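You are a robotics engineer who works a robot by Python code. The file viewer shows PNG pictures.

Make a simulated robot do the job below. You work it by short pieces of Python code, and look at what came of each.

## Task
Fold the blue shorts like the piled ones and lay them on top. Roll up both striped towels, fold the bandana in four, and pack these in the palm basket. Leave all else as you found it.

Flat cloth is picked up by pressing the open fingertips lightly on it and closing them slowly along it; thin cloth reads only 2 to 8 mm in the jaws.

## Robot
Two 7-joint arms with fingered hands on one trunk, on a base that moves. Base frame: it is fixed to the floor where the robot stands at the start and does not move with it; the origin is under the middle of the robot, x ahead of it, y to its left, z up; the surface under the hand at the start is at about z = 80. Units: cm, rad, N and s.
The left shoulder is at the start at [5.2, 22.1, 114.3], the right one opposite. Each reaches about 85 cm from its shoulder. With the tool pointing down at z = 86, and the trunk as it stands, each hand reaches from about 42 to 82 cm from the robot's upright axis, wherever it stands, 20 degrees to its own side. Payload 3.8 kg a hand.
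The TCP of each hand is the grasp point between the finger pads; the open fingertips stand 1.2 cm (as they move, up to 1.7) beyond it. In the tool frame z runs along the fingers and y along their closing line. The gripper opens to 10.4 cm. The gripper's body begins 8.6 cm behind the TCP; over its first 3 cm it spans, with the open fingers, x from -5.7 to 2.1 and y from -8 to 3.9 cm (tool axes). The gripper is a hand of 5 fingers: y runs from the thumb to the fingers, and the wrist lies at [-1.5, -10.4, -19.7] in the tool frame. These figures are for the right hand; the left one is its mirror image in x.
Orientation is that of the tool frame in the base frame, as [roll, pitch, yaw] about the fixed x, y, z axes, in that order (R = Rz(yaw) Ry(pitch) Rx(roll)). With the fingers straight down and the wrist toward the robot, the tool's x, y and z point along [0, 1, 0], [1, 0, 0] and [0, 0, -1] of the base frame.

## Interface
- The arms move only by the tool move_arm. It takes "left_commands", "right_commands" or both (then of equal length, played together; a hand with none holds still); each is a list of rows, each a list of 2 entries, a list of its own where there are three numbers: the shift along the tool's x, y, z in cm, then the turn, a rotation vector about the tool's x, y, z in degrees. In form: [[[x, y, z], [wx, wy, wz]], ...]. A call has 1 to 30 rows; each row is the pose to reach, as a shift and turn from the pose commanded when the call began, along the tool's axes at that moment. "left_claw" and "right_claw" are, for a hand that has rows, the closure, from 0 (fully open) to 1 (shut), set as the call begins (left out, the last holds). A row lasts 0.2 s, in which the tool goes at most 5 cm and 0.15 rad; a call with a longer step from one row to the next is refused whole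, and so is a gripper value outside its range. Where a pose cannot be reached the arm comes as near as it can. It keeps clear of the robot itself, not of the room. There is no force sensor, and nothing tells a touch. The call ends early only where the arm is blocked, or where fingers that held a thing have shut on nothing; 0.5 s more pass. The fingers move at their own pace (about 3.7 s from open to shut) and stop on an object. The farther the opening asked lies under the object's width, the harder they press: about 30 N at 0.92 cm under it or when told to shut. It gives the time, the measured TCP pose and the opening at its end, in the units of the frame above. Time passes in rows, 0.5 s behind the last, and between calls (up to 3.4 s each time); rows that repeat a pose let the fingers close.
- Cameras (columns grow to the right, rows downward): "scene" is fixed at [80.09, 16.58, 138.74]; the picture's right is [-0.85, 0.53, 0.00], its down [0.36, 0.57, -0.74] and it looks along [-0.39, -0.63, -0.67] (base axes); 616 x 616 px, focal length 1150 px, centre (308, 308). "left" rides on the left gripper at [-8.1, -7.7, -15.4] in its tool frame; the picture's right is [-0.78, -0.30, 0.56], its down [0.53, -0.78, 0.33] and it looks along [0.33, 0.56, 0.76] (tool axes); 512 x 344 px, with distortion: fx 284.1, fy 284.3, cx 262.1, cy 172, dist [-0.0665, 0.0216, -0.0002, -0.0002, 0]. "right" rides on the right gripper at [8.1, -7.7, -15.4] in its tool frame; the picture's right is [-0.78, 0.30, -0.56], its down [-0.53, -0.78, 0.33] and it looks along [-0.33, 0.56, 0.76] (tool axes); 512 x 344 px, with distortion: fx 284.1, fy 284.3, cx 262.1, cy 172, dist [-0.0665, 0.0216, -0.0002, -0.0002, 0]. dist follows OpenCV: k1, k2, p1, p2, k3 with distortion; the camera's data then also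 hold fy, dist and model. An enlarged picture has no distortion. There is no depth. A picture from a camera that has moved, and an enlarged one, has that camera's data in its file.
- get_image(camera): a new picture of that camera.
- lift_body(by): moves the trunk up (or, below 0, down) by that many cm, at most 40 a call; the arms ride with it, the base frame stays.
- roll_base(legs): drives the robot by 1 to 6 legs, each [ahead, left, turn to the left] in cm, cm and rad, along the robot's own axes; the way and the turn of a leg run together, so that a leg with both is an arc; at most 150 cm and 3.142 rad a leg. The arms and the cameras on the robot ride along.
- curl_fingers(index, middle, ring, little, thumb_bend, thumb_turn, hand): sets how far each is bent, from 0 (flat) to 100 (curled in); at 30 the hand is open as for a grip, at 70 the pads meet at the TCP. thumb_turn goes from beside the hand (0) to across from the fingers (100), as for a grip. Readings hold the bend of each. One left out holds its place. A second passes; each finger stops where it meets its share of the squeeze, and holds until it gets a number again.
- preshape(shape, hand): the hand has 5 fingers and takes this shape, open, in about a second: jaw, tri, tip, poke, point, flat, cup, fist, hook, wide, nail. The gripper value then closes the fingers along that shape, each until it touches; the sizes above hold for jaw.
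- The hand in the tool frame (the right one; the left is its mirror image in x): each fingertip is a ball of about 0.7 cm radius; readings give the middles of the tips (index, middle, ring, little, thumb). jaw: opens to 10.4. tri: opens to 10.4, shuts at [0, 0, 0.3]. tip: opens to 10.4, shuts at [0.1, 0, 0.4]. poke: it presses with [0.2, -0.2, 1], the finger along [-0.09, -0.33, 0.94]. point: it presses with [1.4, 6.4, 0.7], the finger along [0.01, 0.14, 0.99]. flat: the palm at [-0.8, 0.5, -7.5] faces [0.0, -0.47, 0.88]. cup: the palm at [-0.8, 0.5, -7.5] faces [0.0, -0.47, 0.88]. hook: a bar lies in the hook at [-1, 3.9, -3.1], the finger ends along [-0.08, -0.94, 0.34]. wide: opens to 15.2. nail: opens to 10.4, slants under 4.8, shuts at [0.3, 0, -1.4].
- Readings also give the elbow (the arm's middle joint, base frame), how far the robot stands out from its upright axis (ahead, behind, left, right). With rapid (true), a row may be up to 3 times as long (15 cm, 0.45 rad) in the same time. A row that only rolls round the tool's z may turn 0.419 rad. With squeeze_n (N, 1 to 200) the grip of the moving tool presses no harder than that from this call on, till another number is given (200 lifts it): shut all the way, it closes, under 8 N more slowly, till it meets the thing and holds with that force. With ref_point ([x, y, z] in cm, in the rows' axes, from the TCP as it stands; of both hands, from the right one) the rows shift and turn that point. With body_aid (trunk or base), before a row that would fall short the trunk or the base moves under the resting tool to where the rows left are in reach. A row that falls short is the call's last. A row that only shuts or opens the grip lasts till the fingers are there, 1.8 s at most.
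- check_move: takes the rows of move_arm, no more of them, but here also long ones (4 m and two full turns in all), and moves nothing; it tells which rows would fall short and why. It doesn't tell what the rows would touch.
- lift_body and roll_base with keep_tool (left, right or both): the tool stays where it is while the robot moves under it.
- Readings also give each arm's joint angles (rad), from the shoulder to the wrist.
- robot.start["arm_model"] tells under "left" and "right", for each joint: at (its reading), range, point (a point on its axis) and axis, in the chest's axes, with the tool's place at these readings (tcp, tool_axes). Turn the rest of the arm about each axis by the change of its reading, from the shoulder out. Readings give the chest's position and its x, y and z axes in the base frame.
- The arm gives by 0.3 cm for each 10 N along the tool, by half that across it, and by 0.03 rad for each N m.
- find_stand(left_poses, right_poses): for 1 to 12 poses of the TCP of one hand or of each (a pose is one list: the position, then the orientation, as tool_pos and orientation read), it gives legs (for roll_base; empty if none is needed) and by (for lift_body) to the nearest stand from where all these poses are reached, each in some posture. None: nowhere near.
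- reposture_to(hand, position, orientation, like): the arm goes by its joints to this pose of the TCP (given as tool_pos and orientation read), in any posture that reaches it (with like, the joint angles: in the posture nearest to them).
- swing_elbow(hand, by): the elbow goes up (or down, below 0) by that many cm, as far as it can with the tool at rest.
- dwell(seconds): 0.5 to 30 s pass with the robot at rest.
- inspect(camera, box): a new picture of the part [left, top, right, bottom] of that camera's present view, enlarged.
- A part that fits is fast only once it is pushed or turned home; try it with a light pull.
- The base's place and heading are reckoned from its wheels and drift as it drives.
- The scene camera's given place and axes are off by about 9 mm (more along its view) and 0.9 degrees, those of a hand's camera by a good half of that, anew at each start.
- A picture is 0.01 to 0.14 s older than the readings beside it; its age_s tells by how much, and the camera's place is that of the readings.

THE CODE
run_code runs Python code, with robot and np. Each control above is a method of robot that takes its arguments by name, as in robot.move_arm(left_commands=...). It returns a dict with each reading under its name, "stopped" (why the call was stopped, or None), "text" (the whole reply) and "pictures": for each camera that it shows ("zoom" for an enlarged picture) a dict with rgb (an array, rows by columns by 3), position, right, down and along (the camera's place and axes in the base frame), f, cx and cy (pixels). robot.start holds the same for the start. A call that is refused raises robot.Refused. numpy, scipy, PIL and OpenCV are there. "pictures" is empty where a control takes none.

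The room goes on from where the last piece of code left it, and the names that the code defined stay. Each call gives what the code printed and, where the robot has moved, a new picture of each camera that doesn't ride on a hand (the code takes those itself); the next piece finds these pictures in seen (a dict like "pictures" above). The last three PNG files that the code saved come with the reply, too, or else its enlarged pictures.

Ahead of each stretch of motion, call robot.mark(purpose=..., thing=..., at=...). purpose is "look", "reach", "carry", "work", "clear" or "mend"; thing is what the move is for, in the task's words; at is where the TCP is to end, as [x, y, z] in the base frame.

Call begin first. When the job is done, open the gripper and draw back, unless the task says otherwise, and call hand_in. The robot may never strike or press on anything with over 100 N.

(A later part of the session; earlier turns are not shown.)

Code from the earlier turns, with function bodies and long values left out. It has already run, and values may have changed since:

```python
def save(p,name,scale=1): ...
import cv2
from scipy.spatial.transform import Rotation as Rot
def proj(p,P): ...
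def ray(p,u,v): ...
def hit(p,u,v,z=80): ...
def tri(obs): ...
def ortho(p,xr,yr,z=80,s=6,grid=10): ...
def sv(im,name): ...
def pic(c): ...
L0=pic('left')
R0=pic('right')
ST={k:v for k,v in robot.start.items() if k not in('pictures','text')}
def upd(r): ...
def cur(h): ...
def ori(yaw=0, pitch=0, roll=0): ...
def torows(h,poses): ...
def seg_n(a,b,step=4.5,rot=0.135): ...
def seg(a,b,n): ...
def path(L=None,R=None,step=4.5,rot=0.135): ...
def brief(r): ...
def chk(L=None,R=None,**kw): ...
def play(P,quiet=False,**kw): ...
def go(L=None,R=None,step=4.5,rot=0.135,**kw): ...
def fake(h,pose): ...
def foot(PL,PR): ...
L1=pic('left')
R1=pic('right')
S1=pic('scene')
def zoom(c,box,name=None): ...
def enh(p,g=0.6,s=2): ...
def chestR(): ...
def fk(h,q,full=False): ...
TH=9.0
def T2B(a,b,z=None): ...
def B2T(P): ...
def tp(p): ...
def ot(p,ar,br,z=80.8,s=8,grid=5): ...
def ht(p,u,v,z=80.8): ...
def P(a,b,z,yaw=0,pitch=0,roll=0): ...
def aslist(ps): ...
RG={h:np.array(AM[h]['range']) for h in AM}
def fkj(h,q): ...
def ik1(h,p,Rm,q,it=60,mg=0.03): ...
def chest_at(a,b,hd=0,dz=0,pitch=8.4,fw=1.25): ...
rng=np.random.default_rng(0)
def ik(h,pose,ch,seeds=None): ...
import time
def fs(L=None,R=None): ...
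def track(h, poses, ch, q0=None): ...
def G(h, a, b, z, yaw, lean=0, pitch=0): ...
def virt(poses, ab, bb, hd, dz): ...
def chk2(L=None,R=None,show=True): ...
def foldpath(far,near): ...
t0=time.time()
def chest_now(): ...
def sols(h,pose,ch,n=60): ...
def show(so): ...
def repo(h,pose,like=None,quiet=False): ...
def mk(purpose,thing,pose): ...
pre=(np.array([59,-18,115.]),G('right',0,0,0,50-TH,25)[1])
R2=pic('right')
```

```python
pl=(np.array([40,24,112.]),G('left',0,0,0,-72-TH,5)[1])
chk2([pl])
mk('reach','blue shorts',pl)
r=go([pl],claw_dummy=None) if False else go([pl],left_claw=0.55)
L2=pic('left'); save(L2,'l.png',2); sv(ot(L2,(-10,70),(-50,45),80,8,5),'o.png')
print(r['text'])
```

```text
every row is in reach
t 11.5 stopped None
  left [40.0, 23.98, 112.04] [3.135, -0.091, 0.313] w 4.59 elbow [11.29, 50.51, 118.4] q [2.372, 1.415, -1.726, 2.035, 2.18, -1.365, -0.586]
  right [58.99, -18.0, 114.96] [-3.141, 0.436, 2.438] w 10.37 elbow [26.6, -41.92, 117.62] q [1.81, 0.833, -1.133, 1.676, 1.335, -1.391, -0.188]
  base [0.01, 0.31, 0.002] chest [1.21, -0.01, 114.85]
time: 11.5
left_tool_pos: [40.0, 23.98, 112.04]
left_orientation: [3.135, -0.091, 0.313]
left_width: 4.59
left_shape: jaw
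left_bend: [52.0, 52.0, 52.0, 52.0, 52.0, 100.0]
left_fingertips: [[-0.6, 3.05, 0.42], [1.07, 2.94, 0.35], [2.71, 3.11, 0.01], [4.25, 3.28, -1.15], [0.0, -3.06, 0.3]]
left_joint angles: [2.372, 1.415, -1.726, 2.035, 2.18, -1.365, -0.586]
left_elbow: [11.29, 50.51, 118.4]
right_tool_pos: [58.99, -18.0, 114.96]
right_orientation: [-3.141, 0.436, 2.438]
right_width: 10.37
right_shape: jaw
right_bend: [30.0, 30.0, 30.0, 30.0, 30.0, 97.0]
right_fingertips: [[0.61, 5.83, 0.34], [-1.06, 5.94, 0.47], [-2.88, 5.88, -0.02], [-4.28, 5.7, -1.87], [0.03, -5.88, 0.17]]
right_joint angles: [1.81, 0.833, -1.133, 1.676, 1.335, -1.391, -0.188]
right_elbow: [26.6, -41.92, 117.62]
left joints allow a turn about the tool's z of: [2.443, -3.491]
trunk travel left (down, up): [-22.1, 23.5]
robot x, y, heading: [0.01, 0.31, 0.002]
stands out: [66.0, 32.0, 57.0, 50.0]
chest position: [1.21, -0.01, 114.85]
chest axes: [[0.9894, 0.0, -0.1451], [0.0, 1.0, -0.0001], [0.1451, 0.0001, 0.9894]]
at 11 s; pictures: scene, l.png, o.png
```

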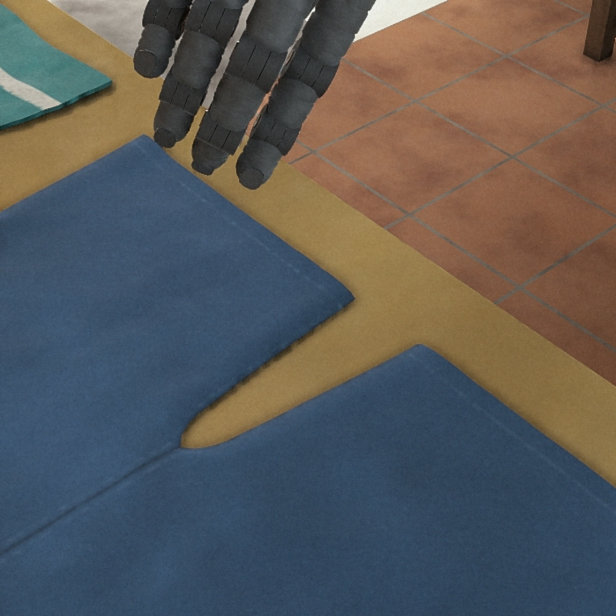

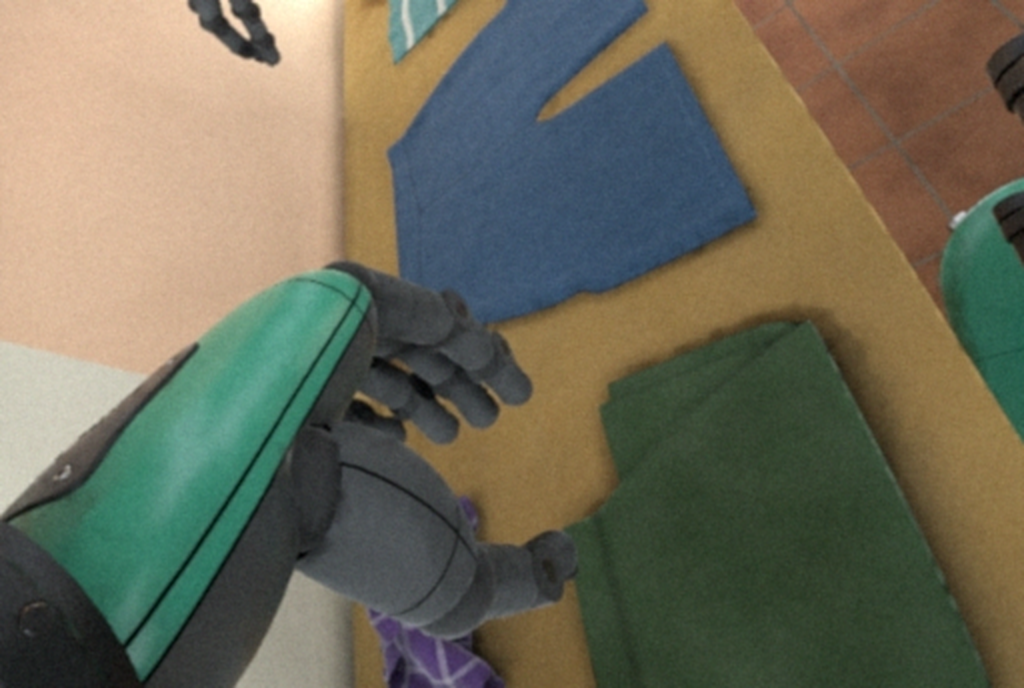

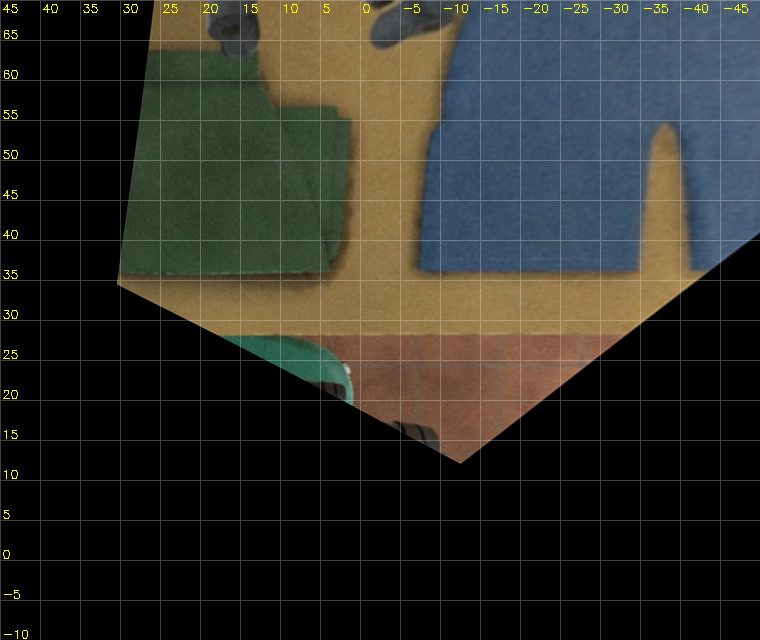

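```python
a=zoom('left',[400,0,512,150]); sv(enh(a,0.6,2),'z1.png')
print(B2T(L2['position']))
for u,v in[(494,32),(505,18),(511,58),(497,105),(505,97),(471,140),(478,110)]:
    print(u,v,[hit(L2,u,v,z).round(1) for z in(80,70,50,30)])
def foldR(af=80.5,yaw=75,lean=35):
    F=[G('right',af-4,-21.5,92,yaw,lean),G('right',af,-21.5,82,yaw,lean),G('right',af,-26,93,yaw,lean),G('right',af,-39,98,yaw,lean,15),G('right',af,-51,93,yaw,lean,25),G('right',af,-56,83,yaw,lean,30)]
    N=[G('left',38,-9,95,-80,5),G('left',38,-9,82,-80,5),G('left',38,-18,100,-80,5),G('left',38,-39,106,-80,5,-5),G('left',38,-60,100,-80,5,-10),G('left',38,-68,83,-80,5,-10)]
    return N,F
for st in[(2,-45,15,-10),(2,-45,25,-10),(2,-45,25,-16),(4,-45,20,-10),(4,-48,25,-10),(4,-45,20,-16),(6,-46,20,-10)]:
    L,R=foldR(); print(st); chk2(virt(L,*st),virt(R,*st))
```

```text
[ 32.68758856  23.74892322 126.57      ]
494 32 [array([17.5, -6.2, 80. ]), array([ 15.2, -13.7,  70. ]), array([ 10.5, -28.6,  50. ]), array([  5.7, -43.6,  30. ])]
505 18 [array([15.6, -7.8, 80. ]), array([ 12.8, -15.6,  70. ]), array([  7.3, -31.2,  50. ]), array([  1.7, -46.8,  30. ])]
511 58 [array([17.4, -0.7, 80. ]), array([14.9, -6.9, 70. ]), array([ 10.1, -19.5,  50. ]), array([  5.3, -32.1,  30. ])]
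497 105 [array([21.2,  5.8, 80. ]), array([19.7,  0.9, 70. ]), array([16.5, -8.9, 50. ]), array([ 13.4, -18.7,  30. ])]
505 97 [array([20.,  5., 80.]), array([18.2, -0.1, 70. ]), array([ 14.5, -10.2,  50. ]), array([ 10.8, -20.3,  30. ])]
471 140 [array([25.7,  9.7, 80. ]), array([25.1,  5.7, 70. ]), array([23.9, -2.4, 50. ]), array([ 22.7, -10.5,  30. ])]
478 110 [array([23.5,  5.5, 80. ]), array([22.4,  0.6, 70. ]), array([20.3, -9.3, 50. ]), array([ 18.1, -19.2,  30. ])]
(2, -45, 15, -10)
right hand would fall short: row 1, 2, 3 (row 1: the arm is stretched; short by 1.0 cm and 0.0 rad; another posture of the arm reaches the last pose; with body_aid the robot looks for a place from which the rows are in reach)
(2, -45, 25, -10)
left hand would fall short: row 6 (row 6: joint 2 at its end (1 is at the shoulder); short by 10.2 cm and 0.0 rad; no clear posture reaches the last pose from here; it does with the base -7.1 cm ahead and -7.1 to the left; it does with the tool turned by [-0.244, 0.07, -0.017] rad about the base axes; with body_aid the robot looks for a place from which the rows are in reach)
(2, -45, 25, -16)
left hand would fall short: row 6 (row 6: joint 2 at its end (1 is at the shoulder); short by 10.1 cm and 0.0 rad; no clear posture reaches the last pose from here; it does with the base -7.1 cm ahead and -7.1 to the left; it does with the tool turned by [-0.244, 0.07, -0.017] rad about the base axes; with body_aid the robot looks for a place from which the rows are in reach)
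(4, -45, 20, -10)
left hand would fall short: row 6 (row 6: joint 2 at its end (1 is at the shoulder); short by 3.2 cm and 0.0 rad; no clear posture reaches the last pose from here; it does with the base -7.1 cm ahead and -7.1 to the left; it does with the tool turned by [-0.209, -0.14, -0.052] rad about the base axes; with body_aid the robot looks for a place from which the rows are in reach) | right hand would fall short: row 2 (row
(4, -48, 25, -10)
left hand would fall short: row 6 (row 6: joint 2 at its end (1 is at the shoulder); short by 2.2 cm and 0.0 rad; no clear posture reaches the last pose from here; it does with the base -7.1 cm ahead and -7.1 to the left; it does with the tool turned by [-0.227, -0.122, -0.052] rad about the base axes; with body_aid the robot looks for a place from which the rows are in reach)
(4, -45, 20, -16)
left hand would fall short: row 6 (row 6: joint 2 at its end (1 is at the shoulder); short by 2.8 cm and 0.0 rad; no clear posture reaches the last pose from here; it does with the base -7.1 cm ahead and -7.1 to the left; it does with the tool turned by [-0.209, -0.14, -0.052] rad about the base axes; with body_aid the robot looks for a place from which the rows are in reach)
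(6, -46, 20, -10)
every row is in reach
at 11 s; pictures: scene, z1.png
```

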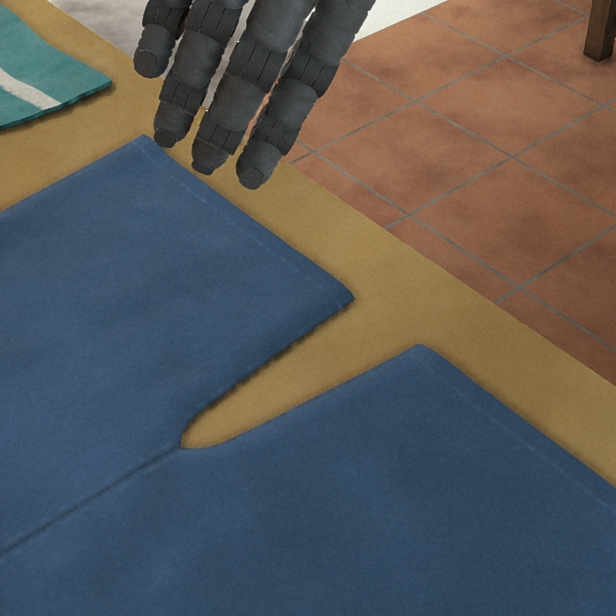

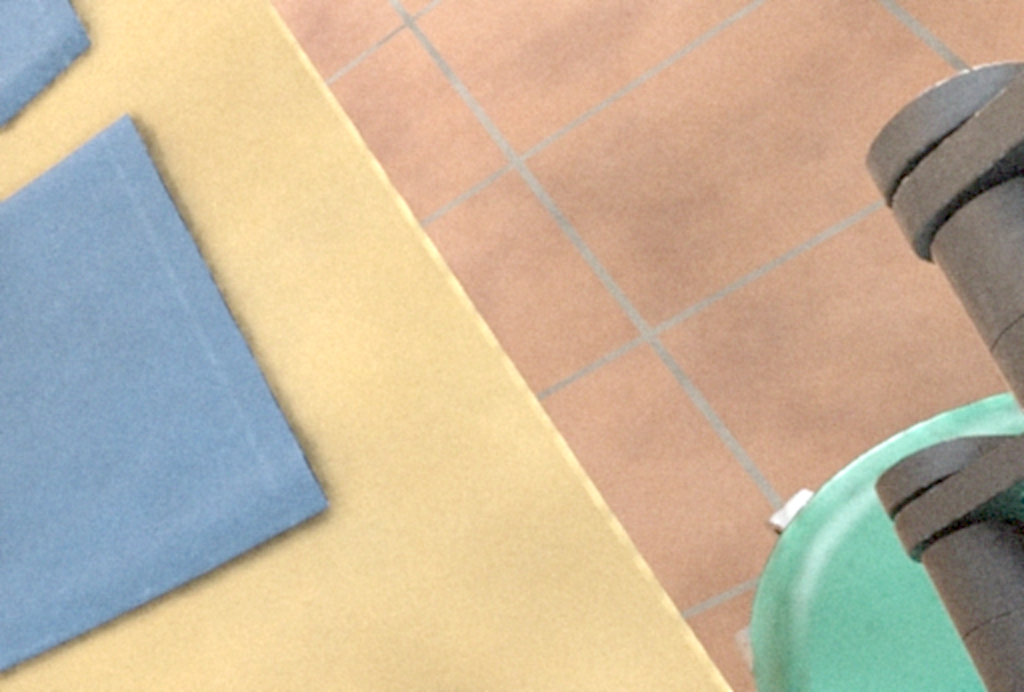

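```python
mk('reach','blue shorts',[59,-18,102])
r=upd(robot.lift_body(by=-13)); brief(r); print(ST['chest axes'],ST['trunk travel left (down, up)'])
L3=pic('left'); save(L3,'l.png',2)
for st in[(2,-42,10,0),(2,-45,15,0),(3,-46,15,0),(3,-48,18,0),(4,-47,15,0),(4,-45,10,0)]:
    L,R=foldR(80,72,38); print(st); chk2(virt(L,*st),virt(R,*st))
```

```text
t 13.4 stopped the arm was blocked; the commanded pose is now the measured one
  left [40.35, 23.91, 100.82] [-3.136, -0.078, 0.314] w 4.59 elbow [14.2, 50.99, 104.21] q [1.759, 1.484, -0.874, 2.14, 2.155, -1.464, -0.494]
  right [59.4, -18.1, 103.49] [-3.136, 0.429, 2.446] w 10.39 elbow [31.72, -40.79, 100.7] q [1.672, 0.763, -0.738, 1.819, 1.176, -1.632, -0.183]
  base [0.0, 0.3, 0.002] chest [5.44, -0.13, 103.95]
[[0.9574, 0.0004, -0.2887], [0.0001, 1.0, 0.0016], [0.2887, -0.0015, 0.9574]] [-12.1, 33.5]
(2, -42, 10, 0)
every row is in reach
(2, -45, 15, 0)
every row is in reach
(3, -46, 15, 0)
every row is in reach
(3, -48, 18, 0)
every row is in reach
(4, -47, 15, 0)
every row is in reach
(4, -45, 10, 0)
every row is in reach
at 13 s; pictures: scene, l.png
```

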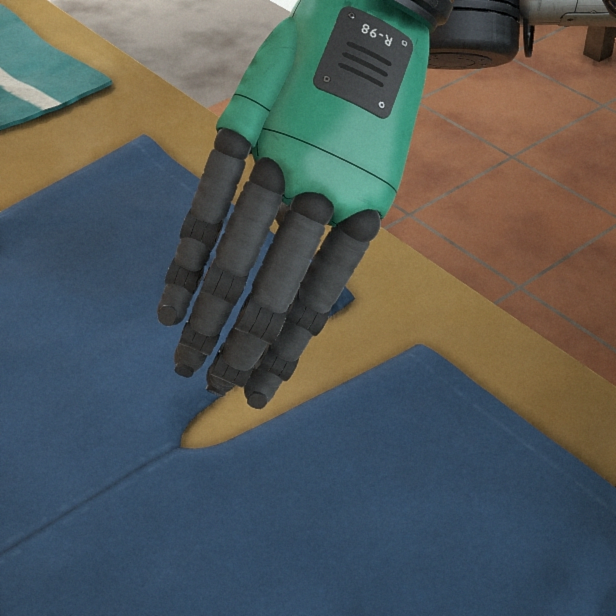

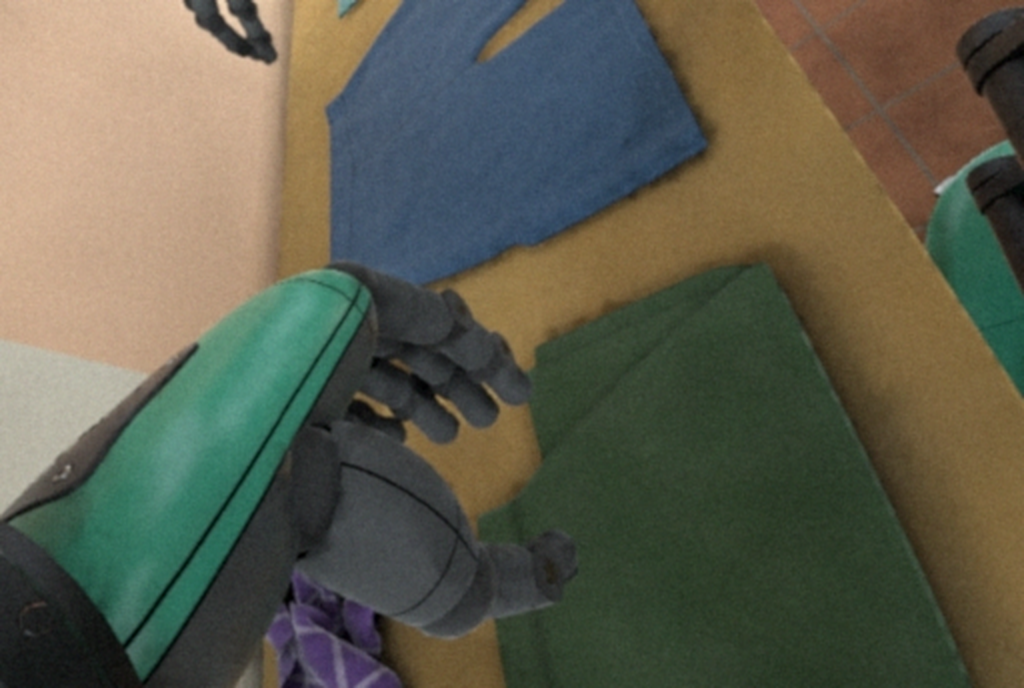

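```python
print(r['text'])
print(tri([(L2,494,32),(L3,478,25)]))
for u,v in[(478,25),(485,90)]:
    print(u,v,[hit(L3,u,v,z).round(1) for z in(75,70,65,50,40)])
print('pile',tri([(L1,361,286),(L2,405,161),(L3,384,132)]), tri([(L1,414,204),(L2,305,192),(L3,268,174)]))
print('hem',tri([(L1,428,324),(L2,378,108),(L3,354,74)]))
```

```text
time: 13.4
left_tool_pos: [40.35, 23.91, 100.82]
left_orientation: [-3.136, -0.078, 0.314]
left_width: 4.59
left_shape: jaw
left_bend: [52.0, 52.0, 52.0, 52.0, 52.0, 100.0]
left_fingertips: [[-0.6, 3.05, 0.42], [1.07, 2.94, 0.35], [2.71, 3.11, 0.01], [4.25, 3.28, -1.15], [0.0, -3.06, 0.3]]
left_joint angles: [1.759, 1.484, -0.874, 2.14, 2.155, -1.464, -0.494]
left_elbow: [14.2, 50.99, 104.21]
right_tool_pos: [59.4, -18.1, 103.49]
right_orientation: [-3.136, 0.429, 2.446]
right_width: 10.39
right_shape: jaw
right_bend: [30.0, 30.0, 30.0, 30.0, 30.0, 97.0]
right_fingertips: [[0.61, 5.83, 0.34], [-1.06, 5.94, 0.47], [-2.88, 5.88, -0.02], [-4.28, 5.7, -1.87], [0.03, -5.88, 0.17]]
right_joint angles: [1.672, 0.763, -0.738, 1.819, 1.176, -1.632, -0.183]
right_elbow: [31.72, -40.79, 100.7]
trunk travel left (down, up): [-12.1, 33.5]
robot x, y, heading: [0.0, 0.3, 0.002]
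stands out: [67.0, 32.0, 58.0, 49.0]
chest position: [5.44, -0.13, 103.95]
chest axes: [[0.9574, 0.0004, -0.2887], [0.0001, 1.0, 0.0016], [0.2887, -0.0015, 0.9574]]
stopped: the arm was blocked; the commanded pose is now the measured one
(array([  1.33917035, -63.53566432,   1.46435079]), [2.436951782295856, 2.436951782295869])
478 25 [array([20.1, -3.8, 75. ]), array([19. , -7.8, 70. ]), array([ 17.9, -11.7,  65. ]), array([ 14.5, -23.6,  50. ]), array([ 12.3, -31.6,  40. ])]
485 90 [array([22.6,  6.3, 75. ]), array([21.8,  3.5, 70. ]), array([21. ,  0.8, 65. ]), array([18.6, -7.4, 50. ]), array([ 17. , -12.8,  40. ])]
pile (array([34.56874817,  9.94963817, 81.06964835]), [0.8878434538355764, 0.4856817506590995, 0.40239492891552947]) (array([52.95763177, 10.14403224, 81.30224792]), [0.7927293647934522, 0.40546600645527375, 0.39167447599217753])
hem (array([36.51930662, -2.14518307, 79.68469728]), [1.2373315148668615, 0.6024253914609458, 0.6353379876615928])
at 13 s; pictures: none, as the robot has not moved
```

```python
def leg_to(a,b,hd):
    x,y,th=ST['robot x, y, heading']; tgt=T2B(a,b); d=tgt-np.array([x,y])
    c,s=np.cos(th),np.sin(th); d=np.array([c*d[0]+s*d[1],-s*d[0]+c*d[1]]); w=np.radians(TH+hd)-th
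    if abs(w)>1e-4:
        V=np.array([[np.sin(w),-(1-np.cos(w))],[1-np.cos(w),np.sin(w)]])/w; d=np.linalg.solve(V,d)
    return [float(d[0]),float(d[1]),float(w)]
def base(): 
    x,y,th=ST['robot x, y, heading']; return (*B2T([x,y]).round(2),round(np.degrees(th)-TH,2))
def drive(a,b,hd=0,**kw):
    lg=leg_to(a,b,hd); r=upd(robot.roll_base(legs=[lg],**kw)); print('leg',np.round(lg,2),'-> base',base(),'t',r['time'],'stopped',r['stopped']); return r
def tpos(h): return B2T(ST[h+'_tool_pos']).round(2)
for st in[(1,-42,10,0),(2,-42,8,0),(2,-44,10,0)]:
    L,R=foldR(80.5,75,35); print(st); chk2(virt(L,*st),virt(R,*st))
```

```text
(1, -42, 10, 0)
left hand would fall short: row 6 (row 6: the arm would meet the other arm; short by 6.3 cm and 0.0 rad; another posture of the arm reaches the last pose; with body_aid the robot looks for a place from which the rows are in reach) | right hand would fall short: row 2, 3 (row 2: the arm is stretched; short by 3.7 cm and 0.0 rad; another posture of the arm reaches the last pose; with body_aid the robot looks for a plac
(2, -42, 8, 0)
right hand would fall short: row 2, 3 (row 2: the arm is stretched; short by 4.3 cm and 0.0 rad; another posture of the arm reaches the last pose; with body_aid the robot looks for a place from which the rows are in reach)
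(2, -44, 10, 0)
right hand would fall short: row 2, 3 (row 2: the arm is stretched; short by 4.8 cm and 0.0 rad; another posture of the arm reaches the last pose; with body_aid the robot looks for a place from which the rows are in reach)
at 13 s; pictures: scene
```

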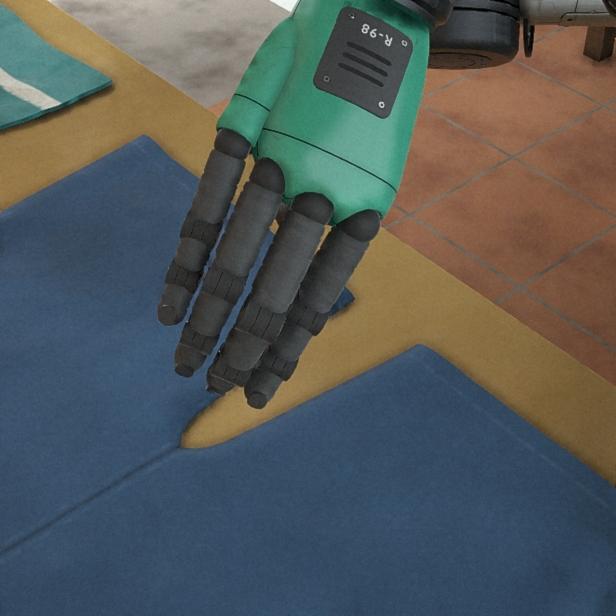

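```python
for st in[(4,-44,12,0),(4,-45,15,0),(4,-46,16,0),(4.5,-45,14,0)]:
  for g in[(81.5,72,35),(81,75,35),(80.5,72,30)]:
    L,R=foldR(*g); t=chk2(virt(L,*st),virt(R,*st),False); print(st,g,t[:130])
```

```text
(4, -44, 12, 0) (81.5, 72, 35) every row is in reach
(4, -44, 12, 0) (81, 75, 35) every row is in reach
(4, -44, 12, 0) (80.5, 72, 30) right hand would fall short: row 2 (row 2: the arm is stretched; short by 0.4 cm and 0.0 rad; another posture of the arm reaches t
(4, -45, 15, 0) (81.5, 72, 35) every row is in reach
(4, -45, 15, 0) (81, 75, 35) every row is in reach
(4, -45, 15, 0) (80.5, 72, 30) every row is in reach
(4, -46, 16, 0) (81.5, 72, 35) every row is in reach
(4, -46, 16, 0) (81, 75, 35) every row is in reach
(4, -46, 16, 0) (80.5, 72, 30) every row is in reach
(4.5, -45, 14, 0) (81.5, 72, 35) every row is in reach
(4.5, -45, 14, 0) (81, 75, 35) every row is in reach
(4.5, -45, 14, 0) (80.5, 72, 30) every row is in reach
at 13 s; pictures: scene
```

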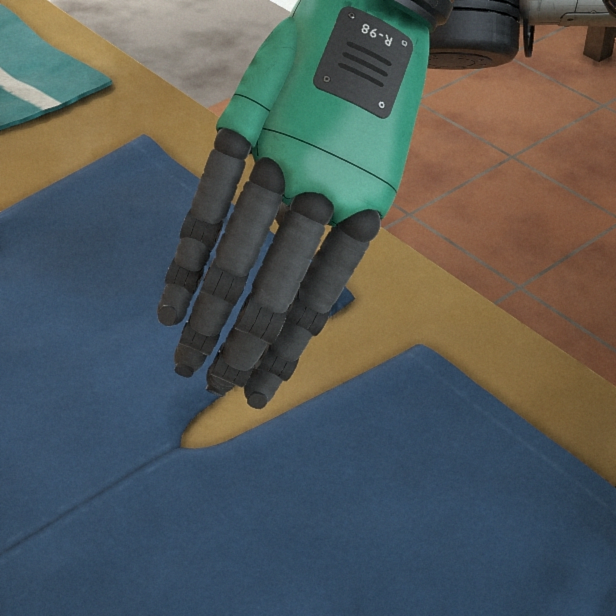

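```python
mk('reach','blue shorts',T2B(65,-47,103))
r=drive(3.5,-45,15); brief(r); print(tpos('left'),tpos('right'))
L4=pic('left');R4=pic('right');S4=pic('scene'); save(L4,'l.png',2); save(R4,'r.png',2)
sv(np.vstack([ot(L4,(10,100),(-90,10),80.8,8,5),ot(R4,(22,100),(-90,10),80.8,8,5)]),'o.png')
```

```text
leg [  1.04 -45.75   0.42] -> base (np.float64(3.95), np.float64(-45.3), np.float64(14.49)) t 16.4 stopped None
t 16.4 stopped None
  left [37.9, -5.83, 100.71] [-3.14, -0.079, 0.726] w 4.59 elbow [3.19, 8.3, 104.19] q [1.758, 1.484, -0.878, 2.142, 2.155, -1.461, -0.496]
  right [72.14, -36.67, 103.52] [-3.134, 0.431, 2.859] w 10.39 elbow [56.01, -68.92, 100.71] q [1.67, 0.763, -0.738, 1.819, 1.176, -1.632, -0.183]
  base [10.99, -44.12, 0.41] chest [15.5, -41.86, 103.97]
[ 36.52 -11.69 100.71] [ 65.52 -47.5  103.52]
at 16 s; pictures: scene, l.png, r.png, o.png
```

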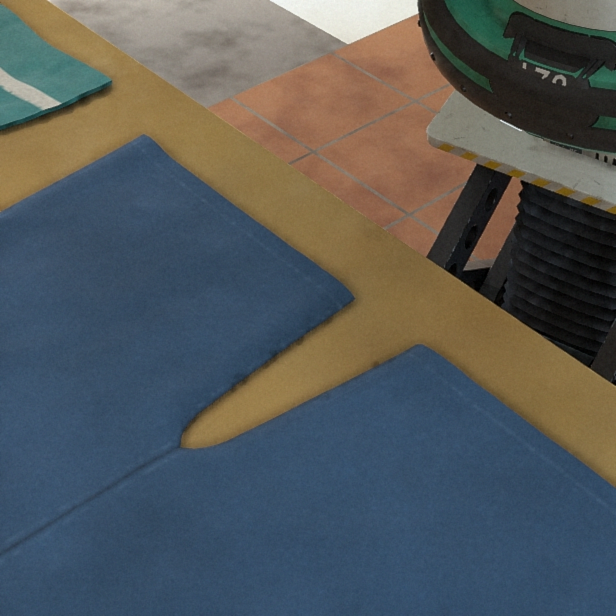

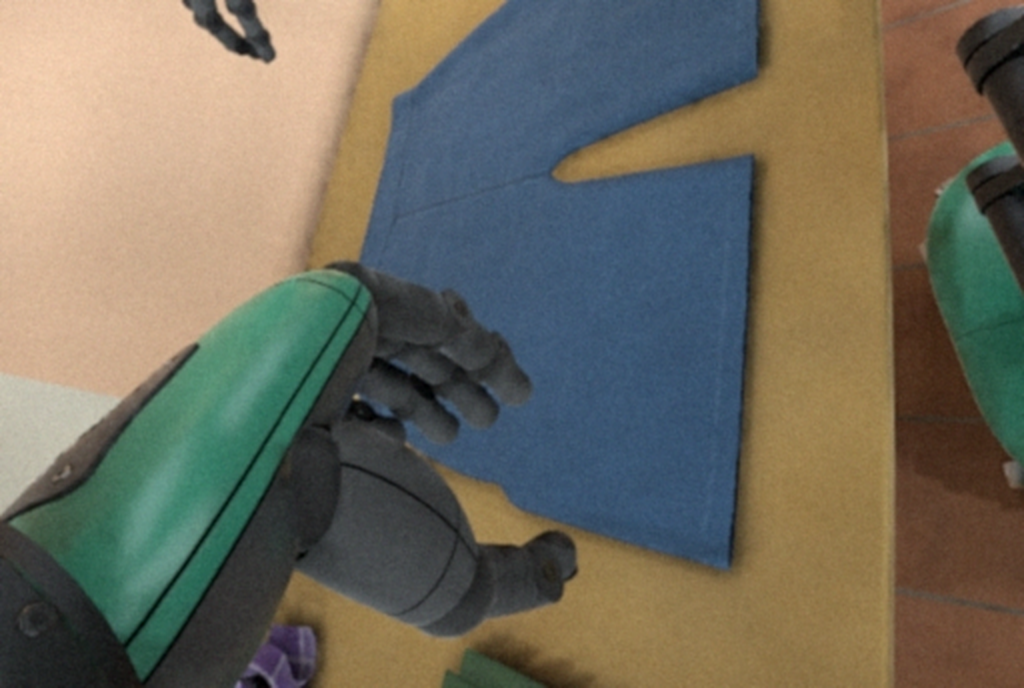

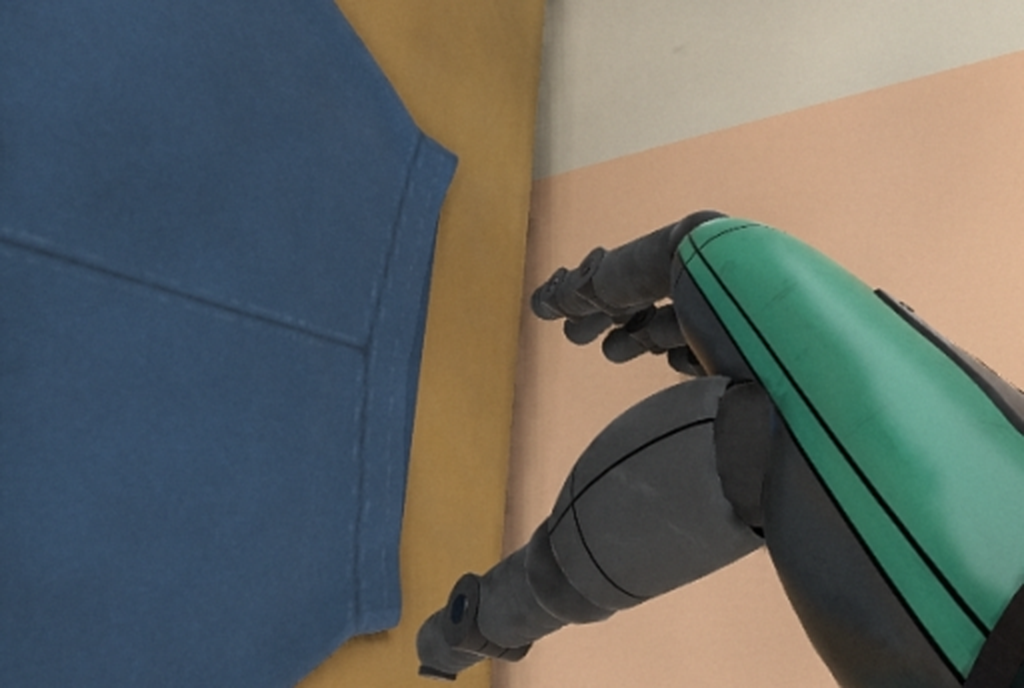

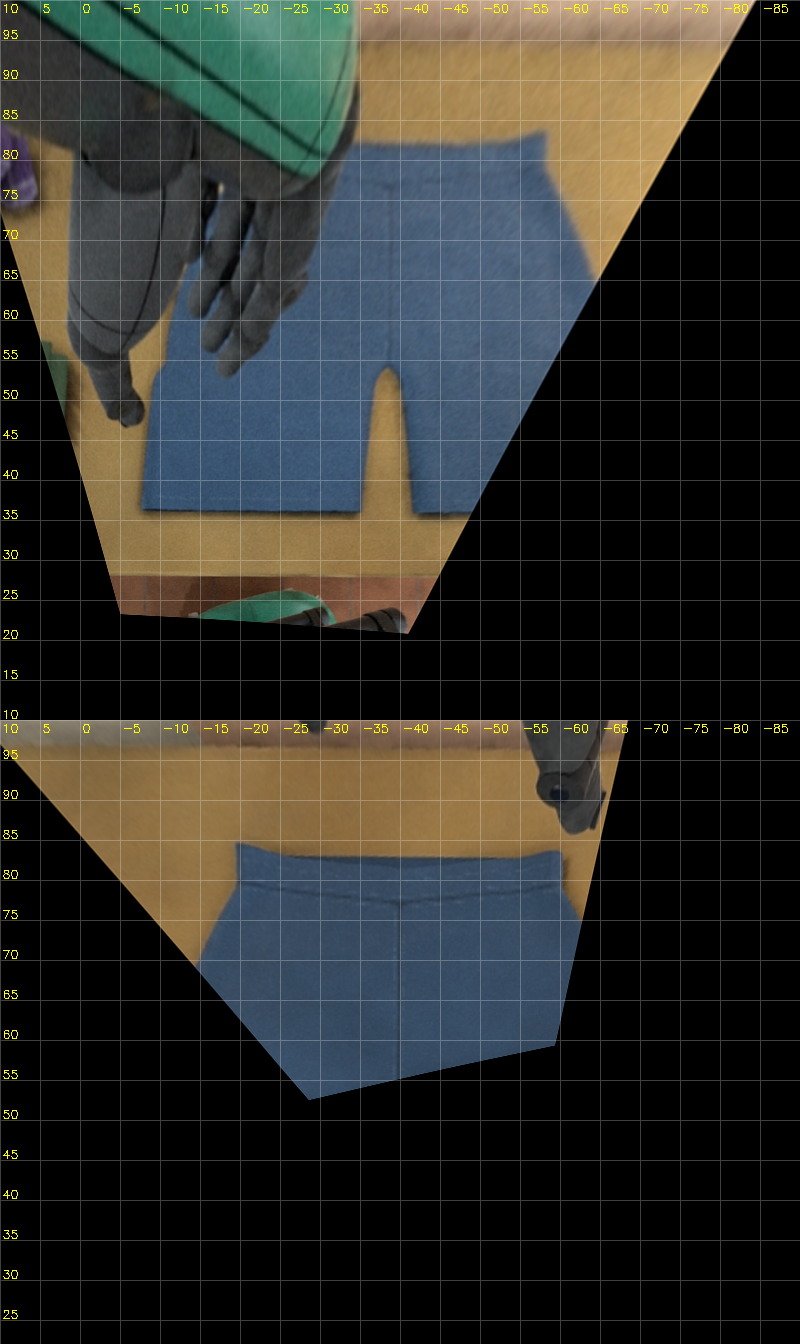

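```python
def tips(h):
    p,R=cur(h); return p+R.apply(np.array(ST[h+'_fingertips']))
def over(p,pts,s=1,rad=0.7):
    im=enh(p,0.6,s).copy()
    for X in pts:
        uv=proj(p,X); d=(X-p['position'])@p['along']
        if np.isfinite(uv).all(): cv2.circle(im,tuple(int(v) for v in (uv+0.5)*s-0.5),int(rad/d*p['f']*s),(255,0,0),1)
    return im
zl=zoom('left',[180,140,330,320]); zr=zoom('right',[190,110,380,344])
sv(over(zl,tips('left'),2),'z1.png'); sv(over(zr,tips('right'),2),'z2.png')
print(zl['rgb'].shape,zr['rgb'].shape)
```

```text
(346, 512, 3) (346, 512, 3)
at 16 s; pictures: z1.png, z2.png
```

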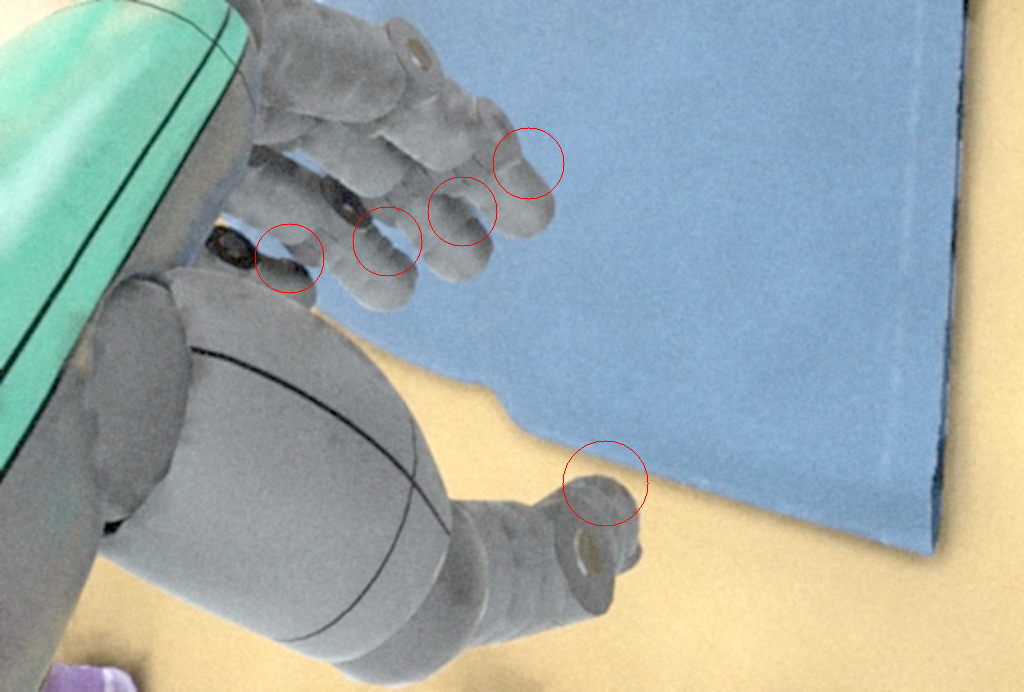

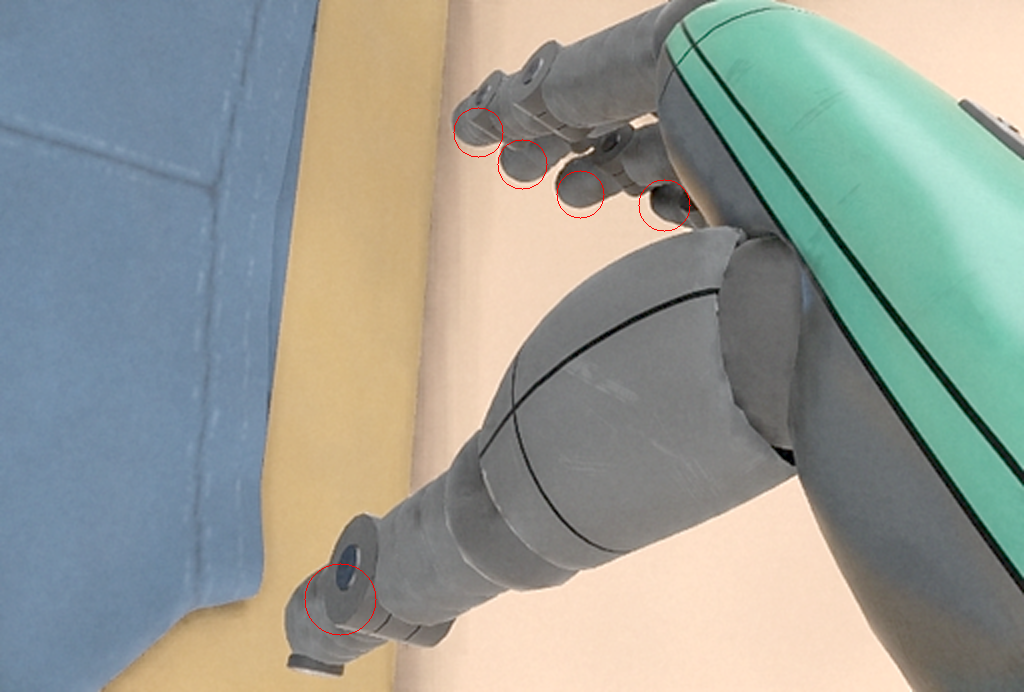

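```python
from scipy.optimize import least_squares
def camR(p): 
    M=np.array([p['right'],p['down'],p['along']]).T; U,_,Vt=np.linalg.svd(M); return U@Vt
def corr(p,e,dt=(0,0,0)):
    q=dict(p);M=camR(p);q['position']=np.asarray(p['position'])+M@e[:3]+np.asarray(dt)
    M=M@Rot.from_rotvec(e[3:]).as_matrix();q['right'],q['down'],q['along']=M.T
    return q
VIEWS={'S':(S1,2),'L0':(L0,0),'L1':(L1,0),'L2':(L2,0),'L3':(L3,0),'L4':(L4,0),'R0':(R0,1),'R1':(R1,1),'R2':(R2,1),'R4':(R4,1)}
def h2(u,v): return (u/2-0.25,v/2-0.25)
OBS={'A':{'L1':h2(856,648),'L2':h2(756,216),'L3':h2(707,148),'L4':h2(730,569)},
'B':{'S':(420,345),'R0':h2(229,281),'L2':h2(668,42),'L4':h2(752,155)},
'C':{'S':(354,297),'R0':h2(372,345),'R1':h2(5,646),'L2':h2(647,8),'L4':h2(757,76)},
'D':{'S':(146,135),'R1':h2(328,455)},
'E':{'L0':h2(580,152),'R2':h2(388,283),'R4':h2(458,156)},
'F':{'L2':h2(388,154),'L3':h2(326,108),'L4':h2(393,99),'R4':h2(400,626)},
'G':{'L0':h2(800,22),'R2':h2(372,486),'R4':h2(368,349),'L4':h2(396,218)},
'H':{'S':(181,445),'R0':h2(412,60),'R2':h2(119,610),'L2':h2(538,120),'L4':h2(552,174)},
'T1':{'S':(112,82),'R1':h2(420,433)},
'T2':{'R0':h2(804,152),'R1':h2(217,67),'L2':h2(396,64),'L3':h2(340,18)},
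'P1':{'L1':h2(722,572),'L2':h2(810,322),'L3':h2(768,264)},
'P2':{'L1':h2(829,408),'L2':h2(610,384),'L3':h2(536,348)},
'W':{'L0':h2(482,142),'R2':h2(455,222),'R4':h2(533,182)}}
OBS.pop('W')
TIPO=[(zl,0,tips('left')[i],h2(*uv)) for i,uv in enumerate([(524,206),(460,249),(384,279)])]+[(zr,1,tips('right')[i],h2(*uv)) for i,uv in enumerate([(477,121),(521,157),(580,184)])]
names=list(OBS);vn=list(VIEWS)
X0=np.array([tri([(VIEWS[v][0],*uv) for v,uv in OBS[n].items()])[0] for n in names])
def res(x):
    E=x[:18].reshape(3,6);D=x[18:18+3*len(vn)].reshape(-1,3);bd=x[18+3*len(vn):21+3*len(vn)];X=x[21+3*len(vn):].reshape(-1,3);o=[]
    C={v:corr(VIEWS[v][0],E[VIEWS[v][1]],D[i]) for i,v in enumerate(vn)}
    for n,Xi in zip(names,X):
        for v,uv in OBS[n].items():
            Y=Xi
            if v[-1]=='4': Y=Rot.from_euler('z',bd[2]).apply(Xi-[11,-44,0])+[11+bd[0],-44+bd[1],0]
            o+=list((proj(C[v],Y)-uv)/(3 if v=='S' else 1.2))
    for p,c,Xt,uv in TIPO: o+=list((proj(corr(p,E[c]),Xt)-uv)/2.5)
    o+=list((E[:2,:3]/0.35).ravel())+list((E[:2,3:]/0.007).ravel())+list(E[2,:3]/0.7)+list(E[2,3:]/0.011)+list(D.ravel()/0.2)+list(bd/[0.5,0.5,0.008])
    return np.array(o)
sol=least_squares(res,np.r_[np.zeros(21+3*len(vn)),X0.ravel()],loss='soft_l1')
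CE=sol.x[:18].reshape(3,6); print(CE.round(3)); print('base drift',sol.x[18+3*len(vn):21+3*len(vn)].round(3),'rms',np.sqrt(np.mean(sol.fun**2)))
for n,X in zip(names,sol.x[21+3*len(vn):].reshape(-1,3)): print(n,B2T(X).round(2))
CI={'left':0,'right':1,'scene':2}
def cpic(c): return corr(pic(c),CE[CI[c]])
def czoom(c,box): return corr(zoom(c,box),CE[CI[c]])
```

```text
[[ 0.178 -0.657 -0.19   0.005 -0.006 -0.003]
 [ 0.059  0.175  0.96  -0.002  0.003  0.003]
 [ 0.483  0.065  0.115  0.001  0.    -0.007]]
base drift [ 0.384 -0.282 -0.004] rms 0.555831623124299
A [35.85 -7.95 80.77]
B [ 35.87 -35.93  80.43]
C [ 35.74 -42.41  80.81]
D [ 35.65 -70.42  81.04]
E [ 83.38 -20.08  81.93]
F [ 84.23 -59.49  80.48]
G [ 77.12 -39.33  80.95]
H [ 54.32 -39.08  80.57]
T1 [ 32.5  -80.54  80.56]
T2 [ 79.89 -80.75  80.89]
P1 [35.72  4.16 82.1 ]
P2 [53.83  1.33 82.09]
at 16 s; pictures: none, as the robot has not moved
```

```python
gl=lambda z,b=-10.8: G('left',38.7,b,z,-85,4,3)
gr=lambda z,b=-22.8: G('right',80.6,b,z,75,33,0)
chk2([gl(90),gl(85),gl(81)],[G('right',77,-27,93,73,32),gr(85),gr(81)])
mk('reach','blue shorts',gl(84.5))
r=go([gl(91),gl(84.5)],[G('right',77,-27,93,73,32),gr(84.5)],right_claw=0.55)
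L5=cpic('left');R5=cpic('right')
def view(p,h=None,z=80.3,s=2):
    im=cv2.resize(np.asarray(p['rgb']).astype(np.uint8),None,fx=s,fy=s,interpolation=cv2.INTER_CUBIC)
    if h:
        for X in tips(h)[[0,1,2,4]]:
            u=proj(p,X);w=proj(p,[X[0],X[1],z])
            if np.isfinite(u).all() and np.isfinite(w).all():
                u=tuple(int(v) for v in (u+0.5)*s);w=tuple(int(v) for v in (w+0.5)*s)
                cv2.line(im,u,w,(255,0,0),1);cv2.circle(im,w,4,(255,255,0),1)
    return im
sv(view(L5,'left'),'l.png');sv(view(R5,'right'),'r.png')
sv(np.hstack([ot(L5,(28,52),(-24,0),80.6,20,2),ot(R5,(68,92),(-36,-12),80.8,20,2)]),'o.png')
print(B2T(tips('left')[0]),B2T(tips('left')[4]),B2T(tips('right')[0]),B2T(tips('right')[4]))
```

```text
every row is in reach
t 19.6 stopped None
  left [39.93, -4.72, 84.53] [3.087, -0.068, 0.244] w 4.59 elbow [4.6, 8.6, 101.3] q [1.408, 1.442, -1.059, 2.025, 2.176, -1.33, -1.248]
  right [83.2, -10.0, 84.63] [3.14, 0.574, 3.032] w 4.62 elbow [52.81, -45.5, 99.08] q [1.693, -0.045, -1.087, 0.62, 0.913, -0.878, -0.611]
  base [11.0, -44.15, 0.41] chest [15.61, -41.97, 103.87]
[ 38.38716219 -14.0155812   84.23686665] [38.46777954 -7.87796689 84.06455458] [ 81.15191886 -19.85672924  83.95562009] [ 80.00978153 -25.93051077  84.3260255 ]
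at 20 s; pictures: scene, l.png, r.png, o.png
```

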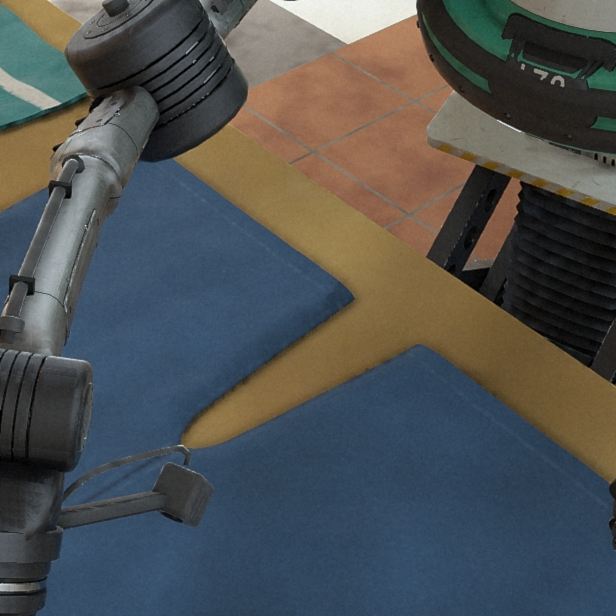

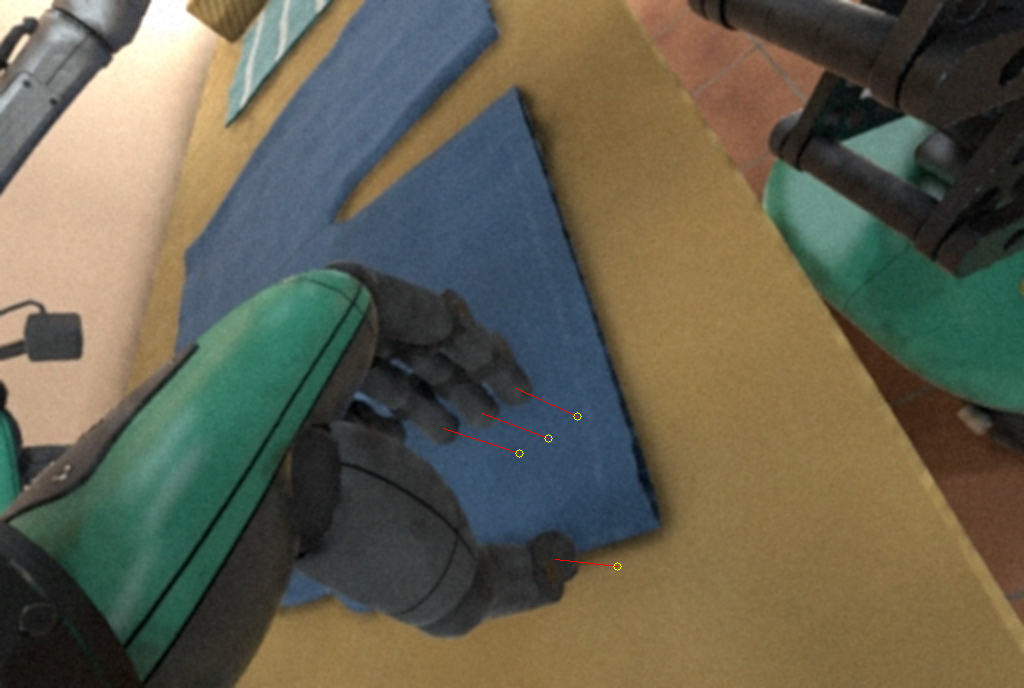

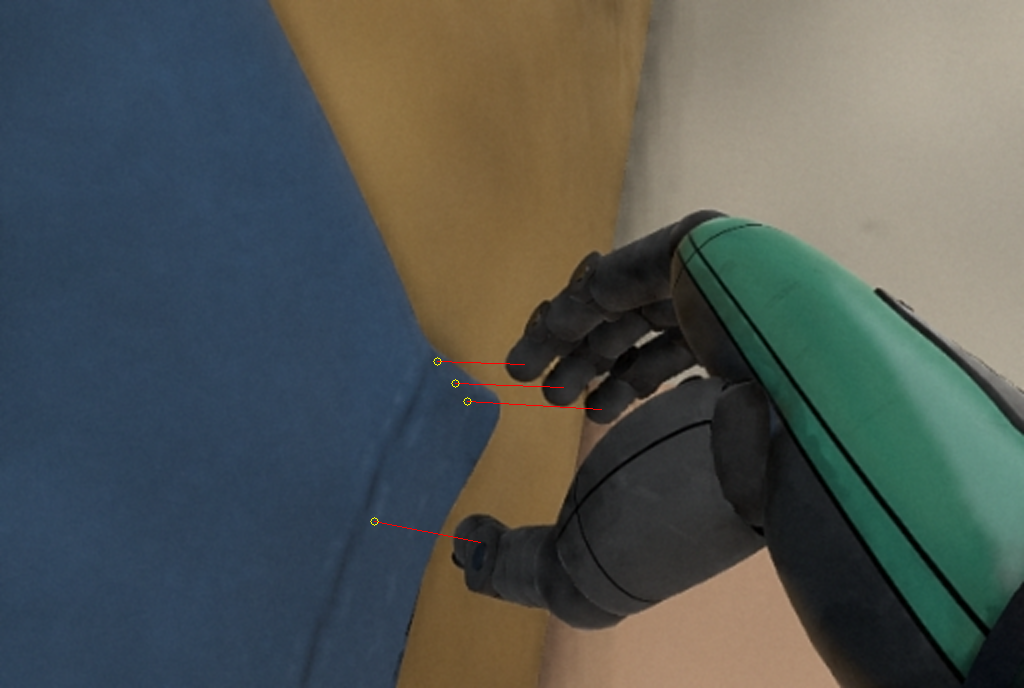

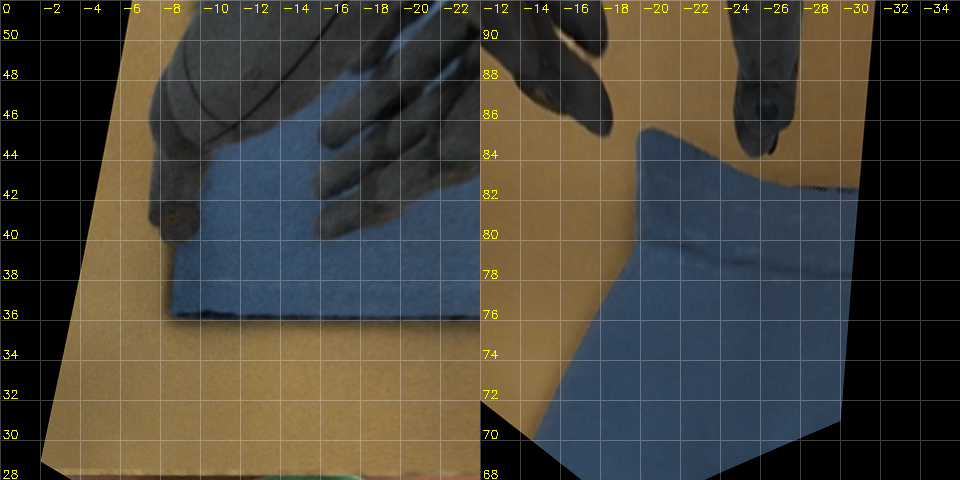

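```python
CMD={}
def go2(L=None,R=None,step=4.5,rot=0.135,**kw):
    # like go, but rows are reckoned from the last commanded pose where that is known
    W={h:w for h,w in(('left',L),('right',R)) if w}
    sav={h:(ST[h+'_tool_pos'],ST[h+'_orientation']) for h in W}
    for h in W:
        if h in CMD and np.linalg.norm(CMD[h][0]-cur(h)[0])<1.5:
            ST[h+'_tool_pos']=list(CMD[h][0]); ST[h+'_orientation']=list(CMD[h][1].as_euler('xyz'))
    Pp=path(L,R,step,rot)
    return play2(Pp,**kw)
def play2(Pp,**kw):
    n=len(next(iter(Pp.values())))
    for i in range(0,n,30):
        for h in Pp:
            if h in CMD and np.linalg.norm(CMD[h][0]-cur(h)[0])<1.5:
                ST[h+'_tool_pos']=list(CMD[h][0]); ST[h+'_orientation']=list(CMD[h][1].as_euler('xyz'))
        r=upd(robot.move_arm(**{h+'_commands':torows(h,Pp[h][i:i+30]) for h in Pp},**kw))
        for h in Pp: CMD[h]=Pp[h][i:i+30][-1]
        extra=[l for l in r['text'].split('\n') if 'short' in l]
        if r['stopped'] or extra:
            print('!!',r['stopped'],extra); 
            for h in Pp: CMD.pop(h,None)
            break
    rep(r,Pp); return r
def rep(r,Pp=None):
    print('t',r['time'])
    for h in('left','right'):
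        e=''
        if h in CMD: e=f"err {(B2T(ST[h+'_tool_pos'])-B2T(CMD[h][0])).round(2)} {np.degrees((CMD[h][1].inv()*cur(h)[1]).magnitude()):.1f}deg"
        print(' ',h,tpos(h),e,'w',ST[h+'_width'],'elbowT',B2T(ST[h+'_elbow']).round(0),'bend',ST[h+'_bend'])
def tipsT(h): return np.array([B2T(t) for t in tips(h)]).round(2)
CMD['left']=gl(84.5);CMD['right']=gr(84.5)
mk('reach','blue shorts',gl(81.2,-11.2))
r=go2([gl(81.3,-11.2)],[gr(81.6,-22.2)],step=0.8)
print(tipsT('left'),tipsT('right'),ST['left_fingertips'],ST['right_fingertips'])
sv(view(cpic('left'),'left'),'l.png');sv(view(cpic('right'),'right'),'r.png')
```

```text
t 21.1
  left [ 38.72 -11.35  81.42] err [ 0.02 -0.15  0.12] 0.2deg w 4.61 elbowT [  6.   8. 101.] bend [52.0, 52.0, 52.0, 52.0, 52.0, 100.0]
  right [ 80.57 -22.35  81.67] err [-0.03 -0.15  0.07] 0.3deg w 4.62 elbowT [ 45. -52.  99.] bend [52.0, 52.0, 52.0, 52.0, 52.0, 100.0]
[[ 38.41 -14.45  81.12]
 [ 40.06 -14.2   81.3 ]
 [ 41.67 -14.21  81.76]
 [ 43.13 -14.19  83.03]
 [ 38.49  -8.32  80.96]] [[ 81.11 -19.31  80.99]
 [ 82.53 -19.64  81.94]
 [ 83.64 -20.    83.09]
 [ 84.25 -19.9   85.06]
 [ 79.96 -25.39  81.37]] [[-0.6, 3.05, 0.42], [1.07, 2.94, 0.35], [2.71, 3.11, 0.01], [4.25, 3.28, -1.15], [0.0, -3.06, 0.3]] [[0.6, 3.07, 0.42], [-1.14, 3.13, 0.41], [-2.75, 3.07, 0.08], [-4.28, 3.33, -1.27], [-0.02, -3.09, 0.37]]
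at 21 s; pictures: scene, l.png, r.png
```

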